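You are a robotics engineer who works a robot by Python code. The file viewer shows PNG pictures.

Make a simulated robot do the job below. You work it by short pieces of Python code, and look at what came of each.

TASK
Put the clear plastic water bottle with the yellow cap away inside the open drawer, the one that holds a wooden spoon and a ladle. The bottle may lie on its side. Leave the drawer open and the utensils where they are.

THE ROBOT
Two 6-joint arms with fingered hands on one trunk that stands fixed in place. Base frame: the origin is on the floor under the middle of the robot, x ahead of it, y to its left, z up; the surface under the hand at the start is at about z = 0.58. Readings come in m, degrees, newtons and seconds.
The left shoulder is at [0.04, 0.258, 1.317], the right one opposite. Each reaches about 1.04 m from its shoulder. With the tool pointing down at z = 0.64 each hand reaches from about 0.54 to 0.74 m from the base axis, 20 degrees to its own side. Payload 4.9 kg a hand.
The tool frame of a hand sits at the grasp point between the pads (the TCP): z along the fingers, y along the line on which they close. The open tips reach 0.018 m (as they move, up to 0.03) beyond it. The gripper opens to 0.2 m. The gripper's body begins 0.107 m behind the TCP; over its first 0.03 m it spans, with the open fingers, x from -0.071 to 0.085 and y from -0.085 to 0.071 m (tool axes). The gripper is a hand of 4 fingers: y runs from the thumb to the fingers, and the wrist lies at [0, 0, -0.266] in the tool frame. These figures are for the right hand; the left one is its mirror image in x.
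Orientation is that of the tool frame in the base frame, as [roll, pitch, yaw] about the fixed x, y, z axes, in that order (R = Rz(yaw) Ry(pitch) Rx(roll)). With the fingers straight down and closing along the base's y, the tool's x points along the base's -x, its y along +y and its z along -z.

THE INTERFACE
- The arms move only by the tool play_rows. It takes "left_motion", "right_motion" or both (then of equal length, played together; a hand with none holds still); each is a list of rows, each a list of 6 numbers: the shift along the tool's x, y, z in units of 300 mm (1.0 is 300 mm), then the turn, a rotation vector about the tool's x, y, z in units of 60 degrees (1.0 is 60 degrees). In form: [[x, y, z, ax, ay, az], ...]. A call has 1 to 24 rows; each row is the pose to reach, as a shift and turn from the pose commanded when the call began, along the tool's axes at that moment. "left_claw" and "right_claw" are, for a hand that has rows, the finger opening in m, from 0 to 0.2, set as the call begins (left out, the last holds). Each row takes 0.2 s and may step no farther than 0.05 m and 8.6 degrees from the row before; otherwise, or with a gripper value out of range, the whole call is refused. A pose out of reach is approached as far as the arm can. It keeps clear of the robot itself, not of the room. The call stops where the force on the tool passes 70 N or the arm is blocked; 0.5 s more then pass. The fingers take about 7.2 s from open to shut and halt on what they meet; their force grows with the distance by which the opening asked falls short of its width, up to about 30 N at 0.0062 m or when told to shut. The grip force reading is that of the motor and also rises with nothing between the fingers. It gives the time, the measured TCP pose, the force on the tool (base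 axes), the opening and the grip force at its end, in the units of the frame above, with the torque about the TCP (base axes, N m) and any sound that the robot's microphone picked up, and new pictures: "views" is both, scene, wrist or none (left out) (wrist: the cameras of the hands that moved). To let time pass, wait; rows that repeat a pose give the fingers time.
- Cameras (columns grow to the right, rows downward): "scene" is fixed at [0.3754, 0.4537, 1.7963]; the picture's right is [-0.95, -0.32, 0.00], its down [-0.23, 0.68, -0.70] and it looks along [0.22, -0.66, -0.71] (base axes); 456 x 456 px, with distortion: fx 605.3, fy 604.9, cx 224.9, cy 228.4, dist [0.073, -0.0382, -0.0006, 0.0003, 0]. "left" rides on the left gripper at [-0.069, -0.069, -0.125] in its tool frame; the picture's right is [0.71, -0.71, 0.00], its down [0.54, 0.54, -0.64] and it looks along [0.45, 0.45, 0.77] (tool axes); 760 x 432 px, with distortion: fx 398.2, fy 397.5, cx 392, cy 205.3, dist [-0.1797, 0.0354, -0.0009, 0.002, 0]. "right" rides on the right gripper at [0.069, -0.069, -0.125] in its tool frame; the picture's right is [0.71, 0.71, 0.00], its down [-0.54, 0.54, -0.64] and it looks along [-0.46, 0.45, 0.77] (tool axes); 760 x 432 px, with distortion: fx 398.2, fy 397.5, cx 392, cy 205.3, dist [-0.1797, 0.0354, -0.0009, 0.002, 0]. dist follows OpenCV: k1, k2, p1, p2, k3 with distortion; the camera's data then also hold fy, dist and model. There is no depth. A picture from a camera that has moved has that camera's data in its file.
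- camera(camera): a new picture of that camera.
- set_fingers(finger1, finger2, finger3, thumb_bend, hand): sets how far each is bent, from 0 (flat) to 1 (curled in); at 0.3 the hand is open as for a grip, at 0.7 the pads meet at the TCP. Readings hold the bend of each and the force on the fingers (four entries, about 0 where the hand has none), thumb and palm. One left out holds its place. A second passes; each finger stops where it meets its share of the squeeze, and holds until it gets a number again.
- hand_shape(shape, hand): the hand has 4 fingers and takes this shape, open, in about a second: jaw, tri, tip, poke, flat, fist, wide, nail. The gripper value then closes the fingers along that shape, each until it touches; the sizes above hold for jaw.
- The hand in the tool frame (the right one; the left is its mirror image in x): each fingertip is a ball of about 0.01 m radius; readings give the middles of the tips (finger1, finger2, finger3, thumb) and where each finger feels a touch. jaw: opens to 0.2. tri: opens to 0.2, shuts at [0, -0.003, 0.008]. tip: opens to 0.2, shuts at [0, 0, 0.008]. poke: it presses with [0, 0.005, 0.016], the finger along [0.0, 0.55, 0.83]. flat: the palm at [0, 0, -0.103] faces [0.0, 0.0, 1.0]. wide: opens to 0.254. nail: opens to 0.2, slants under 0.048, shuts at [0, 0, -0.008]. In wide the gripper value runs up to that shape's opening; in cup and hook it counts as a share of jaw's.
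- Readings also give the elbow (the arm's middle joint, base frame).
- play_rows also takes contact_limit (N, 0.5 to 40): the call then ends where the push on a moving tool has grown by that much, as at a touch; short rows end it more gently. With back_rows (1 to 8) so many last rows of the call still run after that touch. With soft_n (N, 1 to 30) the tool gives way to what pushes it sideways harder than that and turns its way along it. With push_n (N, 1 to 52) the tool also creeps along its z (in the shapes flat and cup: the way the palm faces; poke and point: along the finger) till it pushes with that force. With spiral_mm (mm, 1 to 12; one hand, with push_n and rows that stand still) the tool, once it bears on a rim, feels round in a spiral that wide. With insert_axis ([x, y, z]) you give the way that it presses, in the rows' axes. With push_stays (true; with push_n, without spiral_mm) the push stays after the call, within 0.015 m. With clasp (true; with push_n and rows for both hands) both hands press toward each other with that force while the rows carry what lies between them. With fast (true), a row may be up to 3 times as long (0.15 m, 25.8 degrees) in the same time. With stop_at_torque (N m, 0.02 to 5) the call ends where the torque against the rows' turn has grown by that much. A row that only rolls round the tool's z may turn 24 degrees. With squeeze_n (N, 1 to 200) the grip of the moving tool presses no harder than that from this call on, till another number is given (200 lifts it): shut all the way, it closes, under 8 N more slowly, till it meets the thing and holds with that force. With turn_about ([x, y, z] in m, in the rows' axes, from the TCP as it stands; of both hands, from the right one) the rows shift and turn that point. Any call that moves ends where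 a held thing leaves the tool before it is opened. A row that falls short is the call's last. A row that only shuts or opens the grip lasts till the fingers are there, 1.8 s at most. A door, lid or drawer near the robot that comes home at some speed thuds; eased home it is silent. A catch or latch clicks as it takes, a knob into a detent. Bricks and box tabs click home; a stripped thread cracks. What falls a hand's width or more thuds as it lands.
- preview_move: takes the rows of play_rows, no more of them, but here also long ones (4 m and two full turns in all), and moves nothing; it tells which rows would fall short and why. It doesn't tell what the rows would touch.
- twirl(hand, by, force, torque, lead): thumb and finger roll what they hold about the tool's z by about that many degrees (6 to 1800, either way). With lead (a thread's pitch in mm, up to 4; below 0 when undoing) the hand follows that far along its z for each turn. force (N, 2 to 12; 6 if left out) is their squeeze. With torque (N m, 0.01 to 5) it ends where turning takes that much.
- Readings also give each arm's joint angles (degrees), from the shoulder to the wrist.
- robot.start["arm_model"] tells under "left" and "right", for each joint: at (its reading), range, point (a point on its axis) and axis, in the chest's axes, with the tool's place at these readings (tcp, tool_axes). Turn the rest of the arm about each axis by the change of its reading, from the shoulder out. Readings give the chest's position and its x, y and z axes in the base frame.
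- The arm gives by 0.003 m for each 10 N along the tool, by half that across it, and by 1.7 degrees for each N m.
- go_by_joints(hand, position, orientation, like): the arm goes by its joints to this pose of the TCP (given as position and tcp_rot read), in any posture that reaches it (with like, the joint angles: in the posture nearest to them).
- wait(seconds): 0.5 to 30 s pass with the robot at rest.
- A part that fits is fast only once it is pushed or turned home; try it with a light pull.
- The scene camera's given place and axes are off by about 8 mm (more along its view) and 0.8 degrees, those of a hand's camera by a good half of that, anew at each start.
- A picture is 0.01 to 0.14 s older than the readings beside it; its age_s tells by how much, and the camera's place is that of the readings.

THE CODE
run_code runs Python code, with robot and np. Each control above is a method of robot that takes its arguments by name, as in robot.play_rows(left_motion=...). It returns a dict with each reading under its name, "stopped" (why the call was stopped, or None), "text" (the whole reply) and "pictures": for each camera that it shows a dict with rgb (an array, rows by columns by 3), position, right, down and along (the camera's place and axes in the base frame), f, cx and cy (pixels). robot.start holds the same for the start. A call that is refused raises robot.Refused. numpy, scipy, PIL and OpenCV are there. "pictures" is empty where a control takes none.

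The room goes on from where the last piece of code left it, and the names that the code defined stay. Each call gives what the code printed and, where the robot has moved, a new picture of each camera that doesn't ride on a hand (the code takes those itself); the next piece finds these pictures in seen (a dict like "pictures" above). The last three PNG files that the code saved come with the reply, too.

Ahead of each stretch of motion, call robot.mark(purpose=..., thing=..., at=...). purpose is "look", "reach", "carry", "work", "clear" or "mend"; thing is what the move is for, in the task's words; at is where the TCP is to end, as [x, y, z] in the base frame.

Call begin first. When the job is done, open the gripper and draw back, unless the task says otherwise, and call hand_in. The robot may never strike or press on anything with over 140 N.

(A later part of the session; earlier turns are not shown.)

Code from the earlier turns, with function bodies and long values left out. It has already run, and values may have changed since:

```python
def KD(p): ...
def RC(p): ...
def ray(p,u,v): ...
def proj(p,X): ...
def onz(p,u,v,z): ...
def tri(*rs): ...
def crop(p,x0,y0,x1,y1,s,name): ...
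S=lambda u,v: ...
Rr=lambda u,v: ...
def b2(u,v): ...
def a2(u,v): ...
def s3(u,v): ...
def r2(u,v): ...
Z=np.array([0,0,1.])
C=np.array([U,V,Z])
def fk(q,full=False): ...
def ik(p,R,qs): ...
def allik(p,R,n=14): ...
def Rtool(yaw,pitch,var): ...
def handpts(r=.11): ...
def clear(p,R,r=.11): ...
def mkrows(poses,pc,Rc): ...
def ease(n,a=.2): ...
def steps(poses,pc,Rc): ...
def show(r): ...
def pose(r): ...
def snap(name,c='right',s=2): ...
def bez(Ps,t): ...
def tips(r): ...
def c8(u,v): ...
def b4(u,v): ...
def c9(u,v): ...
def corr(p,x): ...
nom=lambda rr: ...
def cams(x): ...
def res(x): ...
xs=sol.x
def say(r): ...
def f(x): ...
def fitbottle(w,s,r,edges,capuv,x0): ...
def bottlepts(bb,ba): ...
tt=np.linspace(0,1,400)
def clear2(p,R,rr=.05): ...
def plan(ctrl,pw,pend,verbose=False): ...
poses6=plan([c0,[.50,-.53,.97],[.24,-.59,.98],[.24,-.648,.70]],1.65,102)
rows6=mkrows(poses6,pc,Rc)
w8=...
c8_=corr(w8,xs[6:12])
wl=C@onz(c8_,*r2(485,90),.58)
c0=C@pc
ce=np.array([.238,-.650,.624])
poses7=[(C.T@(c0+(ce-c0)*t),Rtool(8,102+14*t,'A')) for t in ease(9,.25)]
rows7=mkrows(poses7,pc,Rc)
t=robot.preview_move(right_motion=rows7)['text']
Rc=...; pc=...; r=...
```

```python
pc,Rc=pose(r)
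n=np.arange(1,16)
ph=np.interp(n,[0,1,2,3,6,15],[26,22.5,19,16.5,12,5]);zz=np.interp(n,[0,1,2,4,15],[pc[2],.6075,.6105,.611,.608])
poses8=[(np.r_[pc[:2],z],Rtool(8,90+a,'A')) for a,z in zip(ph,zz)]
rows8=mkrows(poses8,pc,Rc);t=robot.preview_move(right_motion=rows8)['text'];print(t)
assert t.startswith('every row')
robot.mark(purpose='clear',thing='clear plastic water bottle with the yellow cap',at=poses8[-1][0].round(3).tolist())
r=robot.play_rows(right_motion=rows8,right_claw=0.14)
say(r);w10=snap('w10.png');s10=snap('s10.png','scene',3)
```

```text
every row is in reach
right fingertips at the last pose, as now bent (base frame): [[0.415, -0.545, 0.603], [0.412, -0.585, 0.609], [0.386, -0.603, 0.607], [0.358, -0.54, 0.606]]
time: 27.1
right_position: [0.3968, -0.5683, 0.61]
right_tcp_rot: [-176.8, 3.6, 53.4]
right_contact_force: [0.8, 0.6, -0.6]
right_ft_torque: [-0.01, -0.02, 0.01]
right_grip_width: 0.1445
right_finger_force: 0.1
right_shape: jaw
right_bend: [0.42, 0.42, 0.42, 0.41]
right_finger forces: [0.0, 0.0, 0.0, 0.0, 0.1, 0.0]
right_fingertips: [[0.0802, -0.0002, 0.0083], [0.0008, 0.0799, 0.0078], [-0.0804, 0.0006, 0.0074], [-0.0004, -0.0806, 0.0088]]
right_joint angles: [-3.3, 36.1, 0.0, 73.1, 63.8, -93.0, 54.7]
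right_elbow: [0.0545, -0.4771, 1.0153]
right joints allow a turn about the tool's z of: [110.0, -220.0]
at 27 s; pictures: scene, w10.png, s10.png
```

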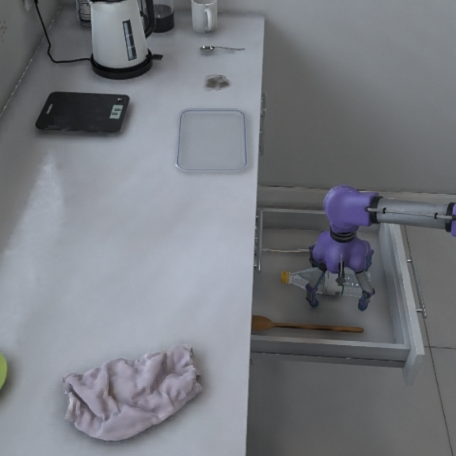

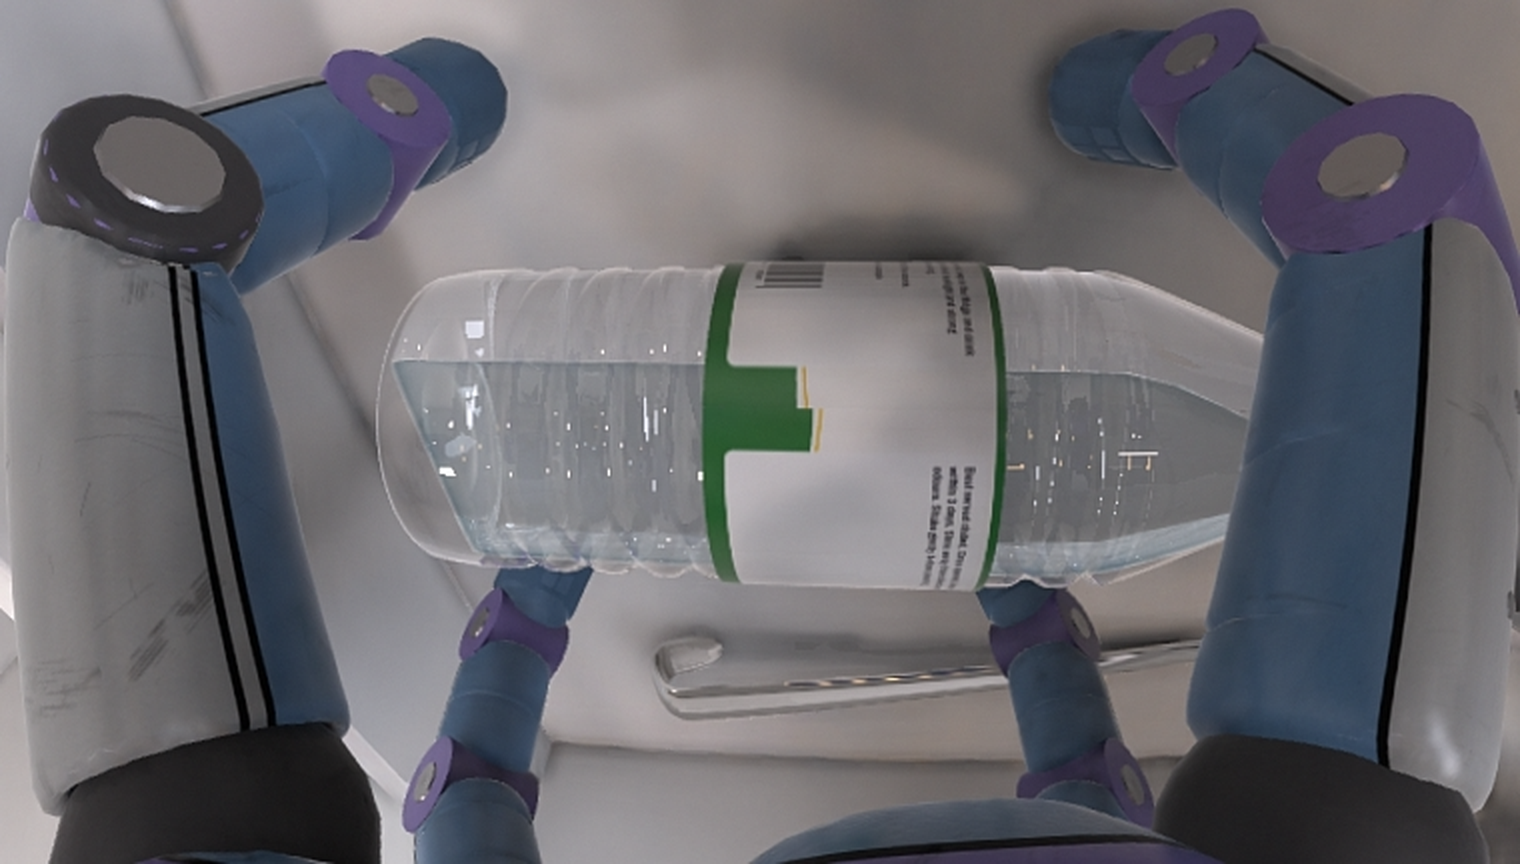

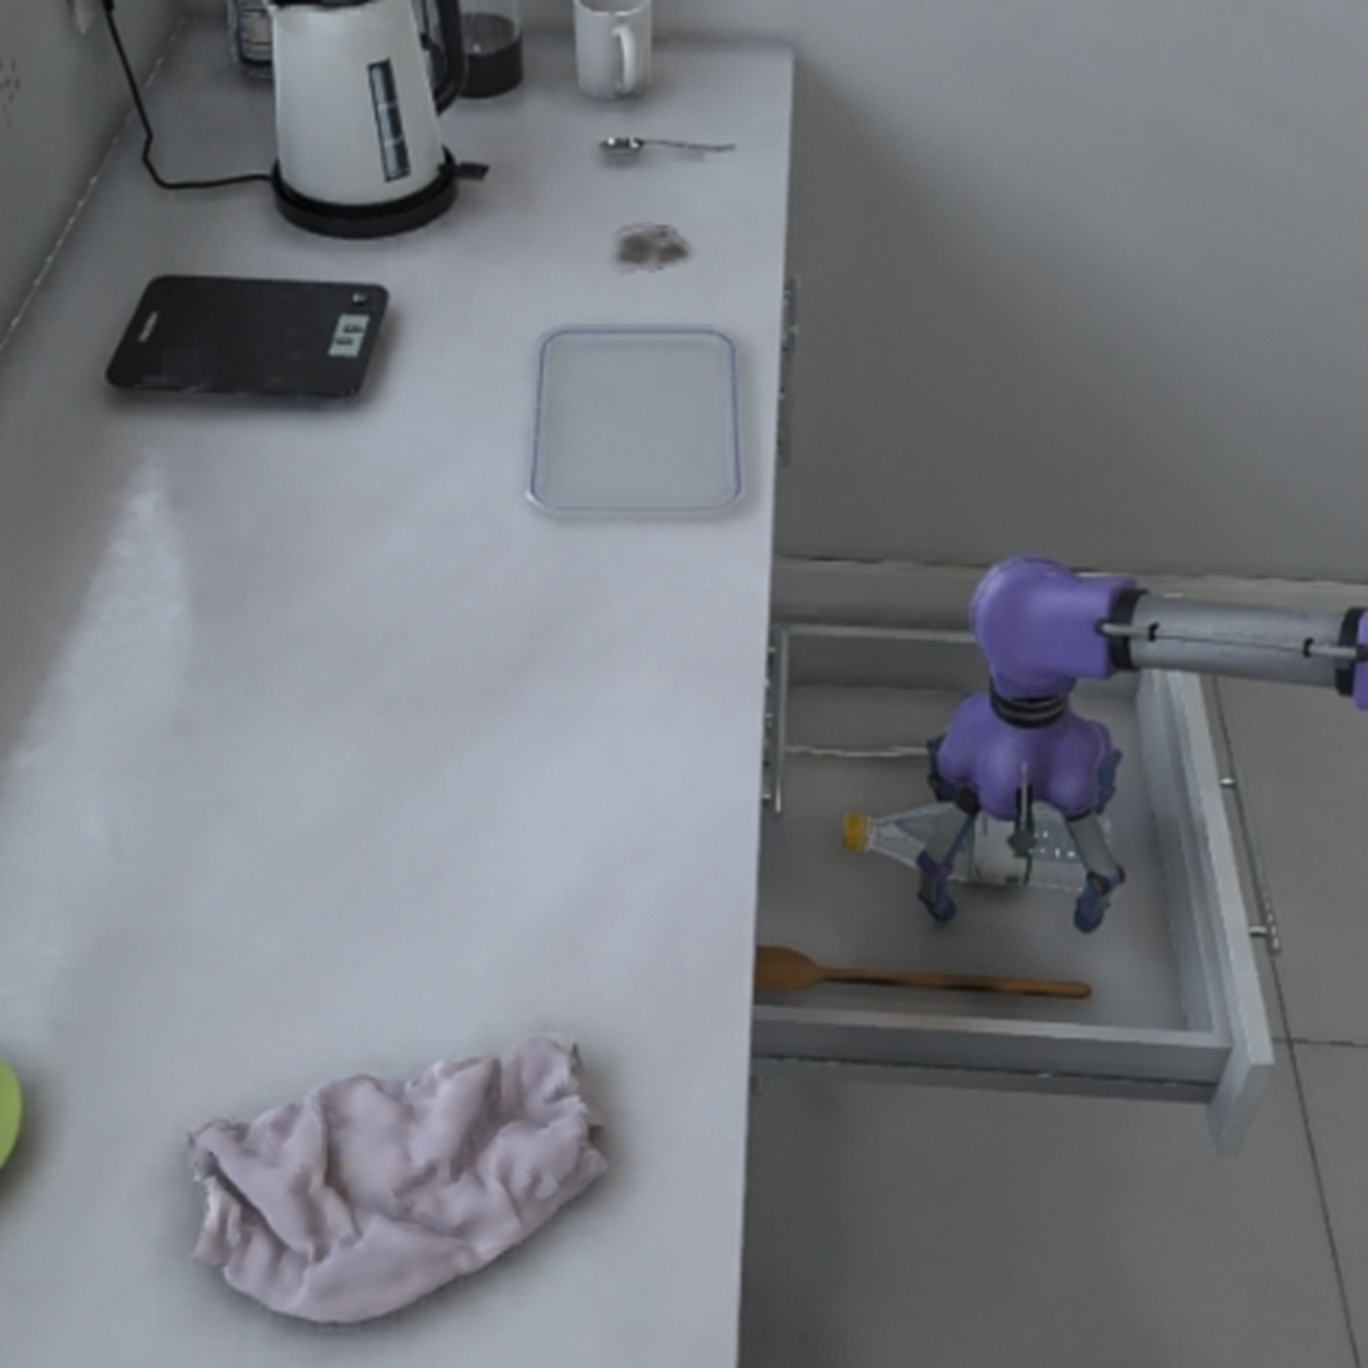

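```python
pc,Rc=pose(r);c0=C@pc
ctrl=[c0,c0+[0,-.002,.12],c0+[0,0,.18],[.26,-.58,.85]]
poses9=[(C.T@bez(ctrl,t),Rc) for t in ease(14,.3)]
q=np.array(r['right_joint angles'])
for p,R in poses9: q,e=ik(p,R,q)
print(q.round(0),e,np.min([clear2(p,R,.11) for p,R in poses9[4:]],0))
rows9=mkrows(poses9,pc,Rc);t=robot.preview_move(right_motion=rows9)['text'];print(t)
assert t.startswith('every row')
robot.mark(purpose='clear',thing='clear plastic water bottle with the yellow cap',at=poses9[-1][0].round(3).tolist())
r=robot.play_rows(right_motion=rows9,right_claw=0.17)
say(r);w11=snap('w11.png');s11=snap('s11.png','scene',3)
```

```text
[ -11.   62.    0.  111.   99. -115.   93.] 3.9581830668179455e-14 [0.09  0.096 0.027]
every row is in reach
right fingertips at the last pose, as now bent (base frame): [[0.449, -0.43, 0.837], [0.465, -0.542, 0.837], [0.354, -0.558, 0.847], [0.338, -0.446, 0.846]]
time: 30.3
right_position: [0.401, -0.4929, 0.8487]
right_tcp_rot: [-176.5, 3.7, 53.4]
right_contact_force: [-0.1, 1.0, -0.1]
right_ft_torque: [-0.01, 0.0, 0.0]
right_grip_width: 0.1693
right_finger_force: 0.1
right_shape: jaw
right_bend: [0.36, 0.36, 0.36, 0.37]
right_finger forces: [0.0, 0.0, 0.0, 0.0, 0.0, 0.0]
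right_fingertips: [[0.0949, -0.0004, 0.008], [0.0007, 0.0943, 0.0079], [-0.0944, 0.0004, 0.0079], [-0.0011, -0.095, 0.0075]]
right_joint angles: [-11.5, 61.9, 0.0, 110.8, 98.5, -114.8, 93.0]
right_elbow: [0.0371, -0.5841, 1.1383]
right joints allow a turn about the tool's z of: [80.0, -260.0]
at 30 s; pictures: scene, w11.png, s11.png
```

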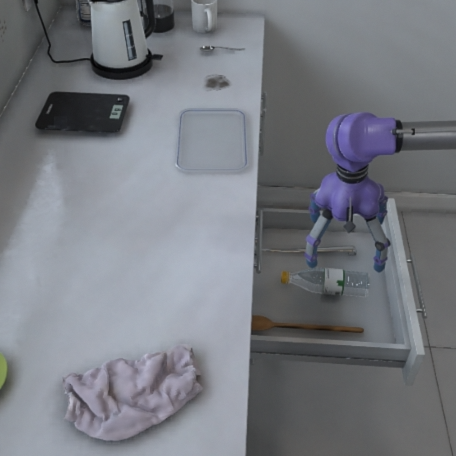

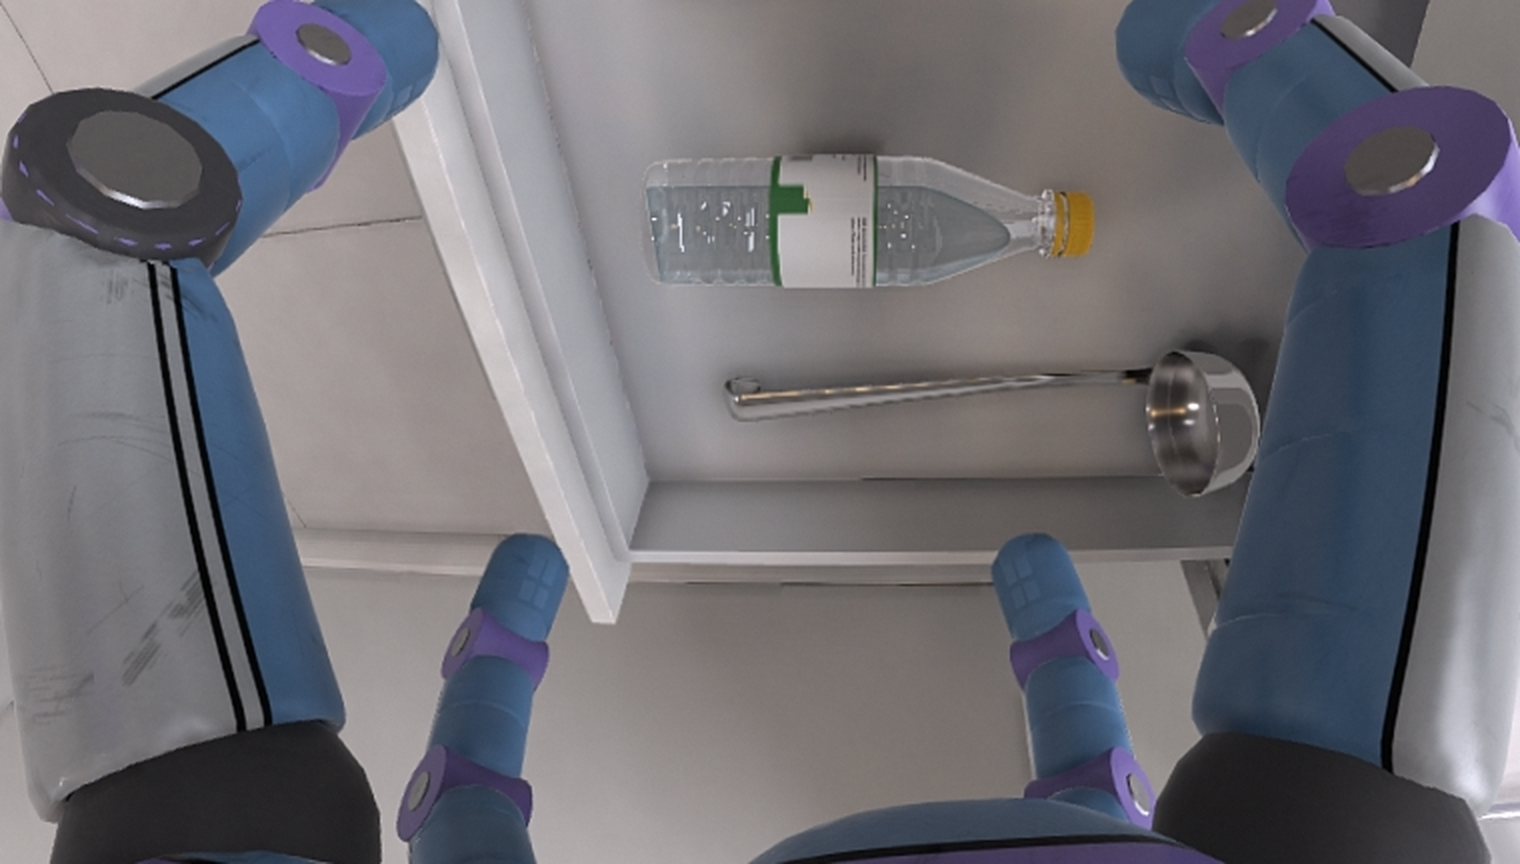

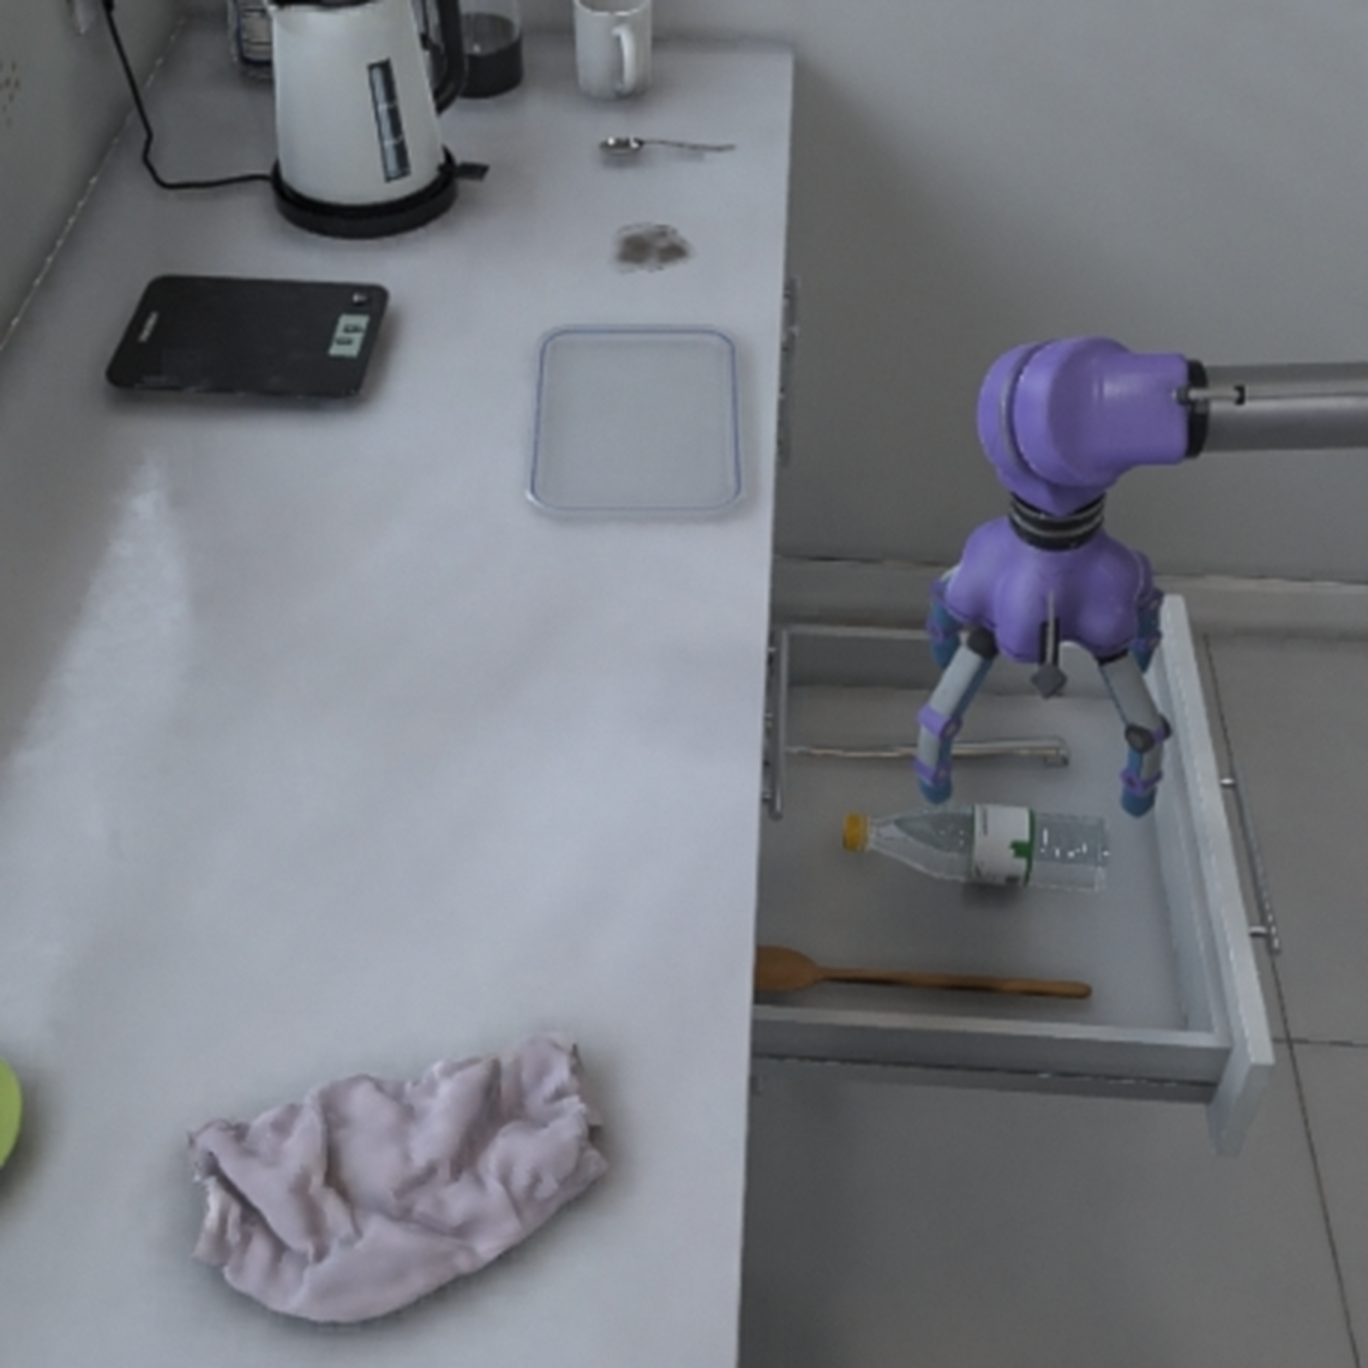

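Request:
hand_in()

```text
Handed in.
```

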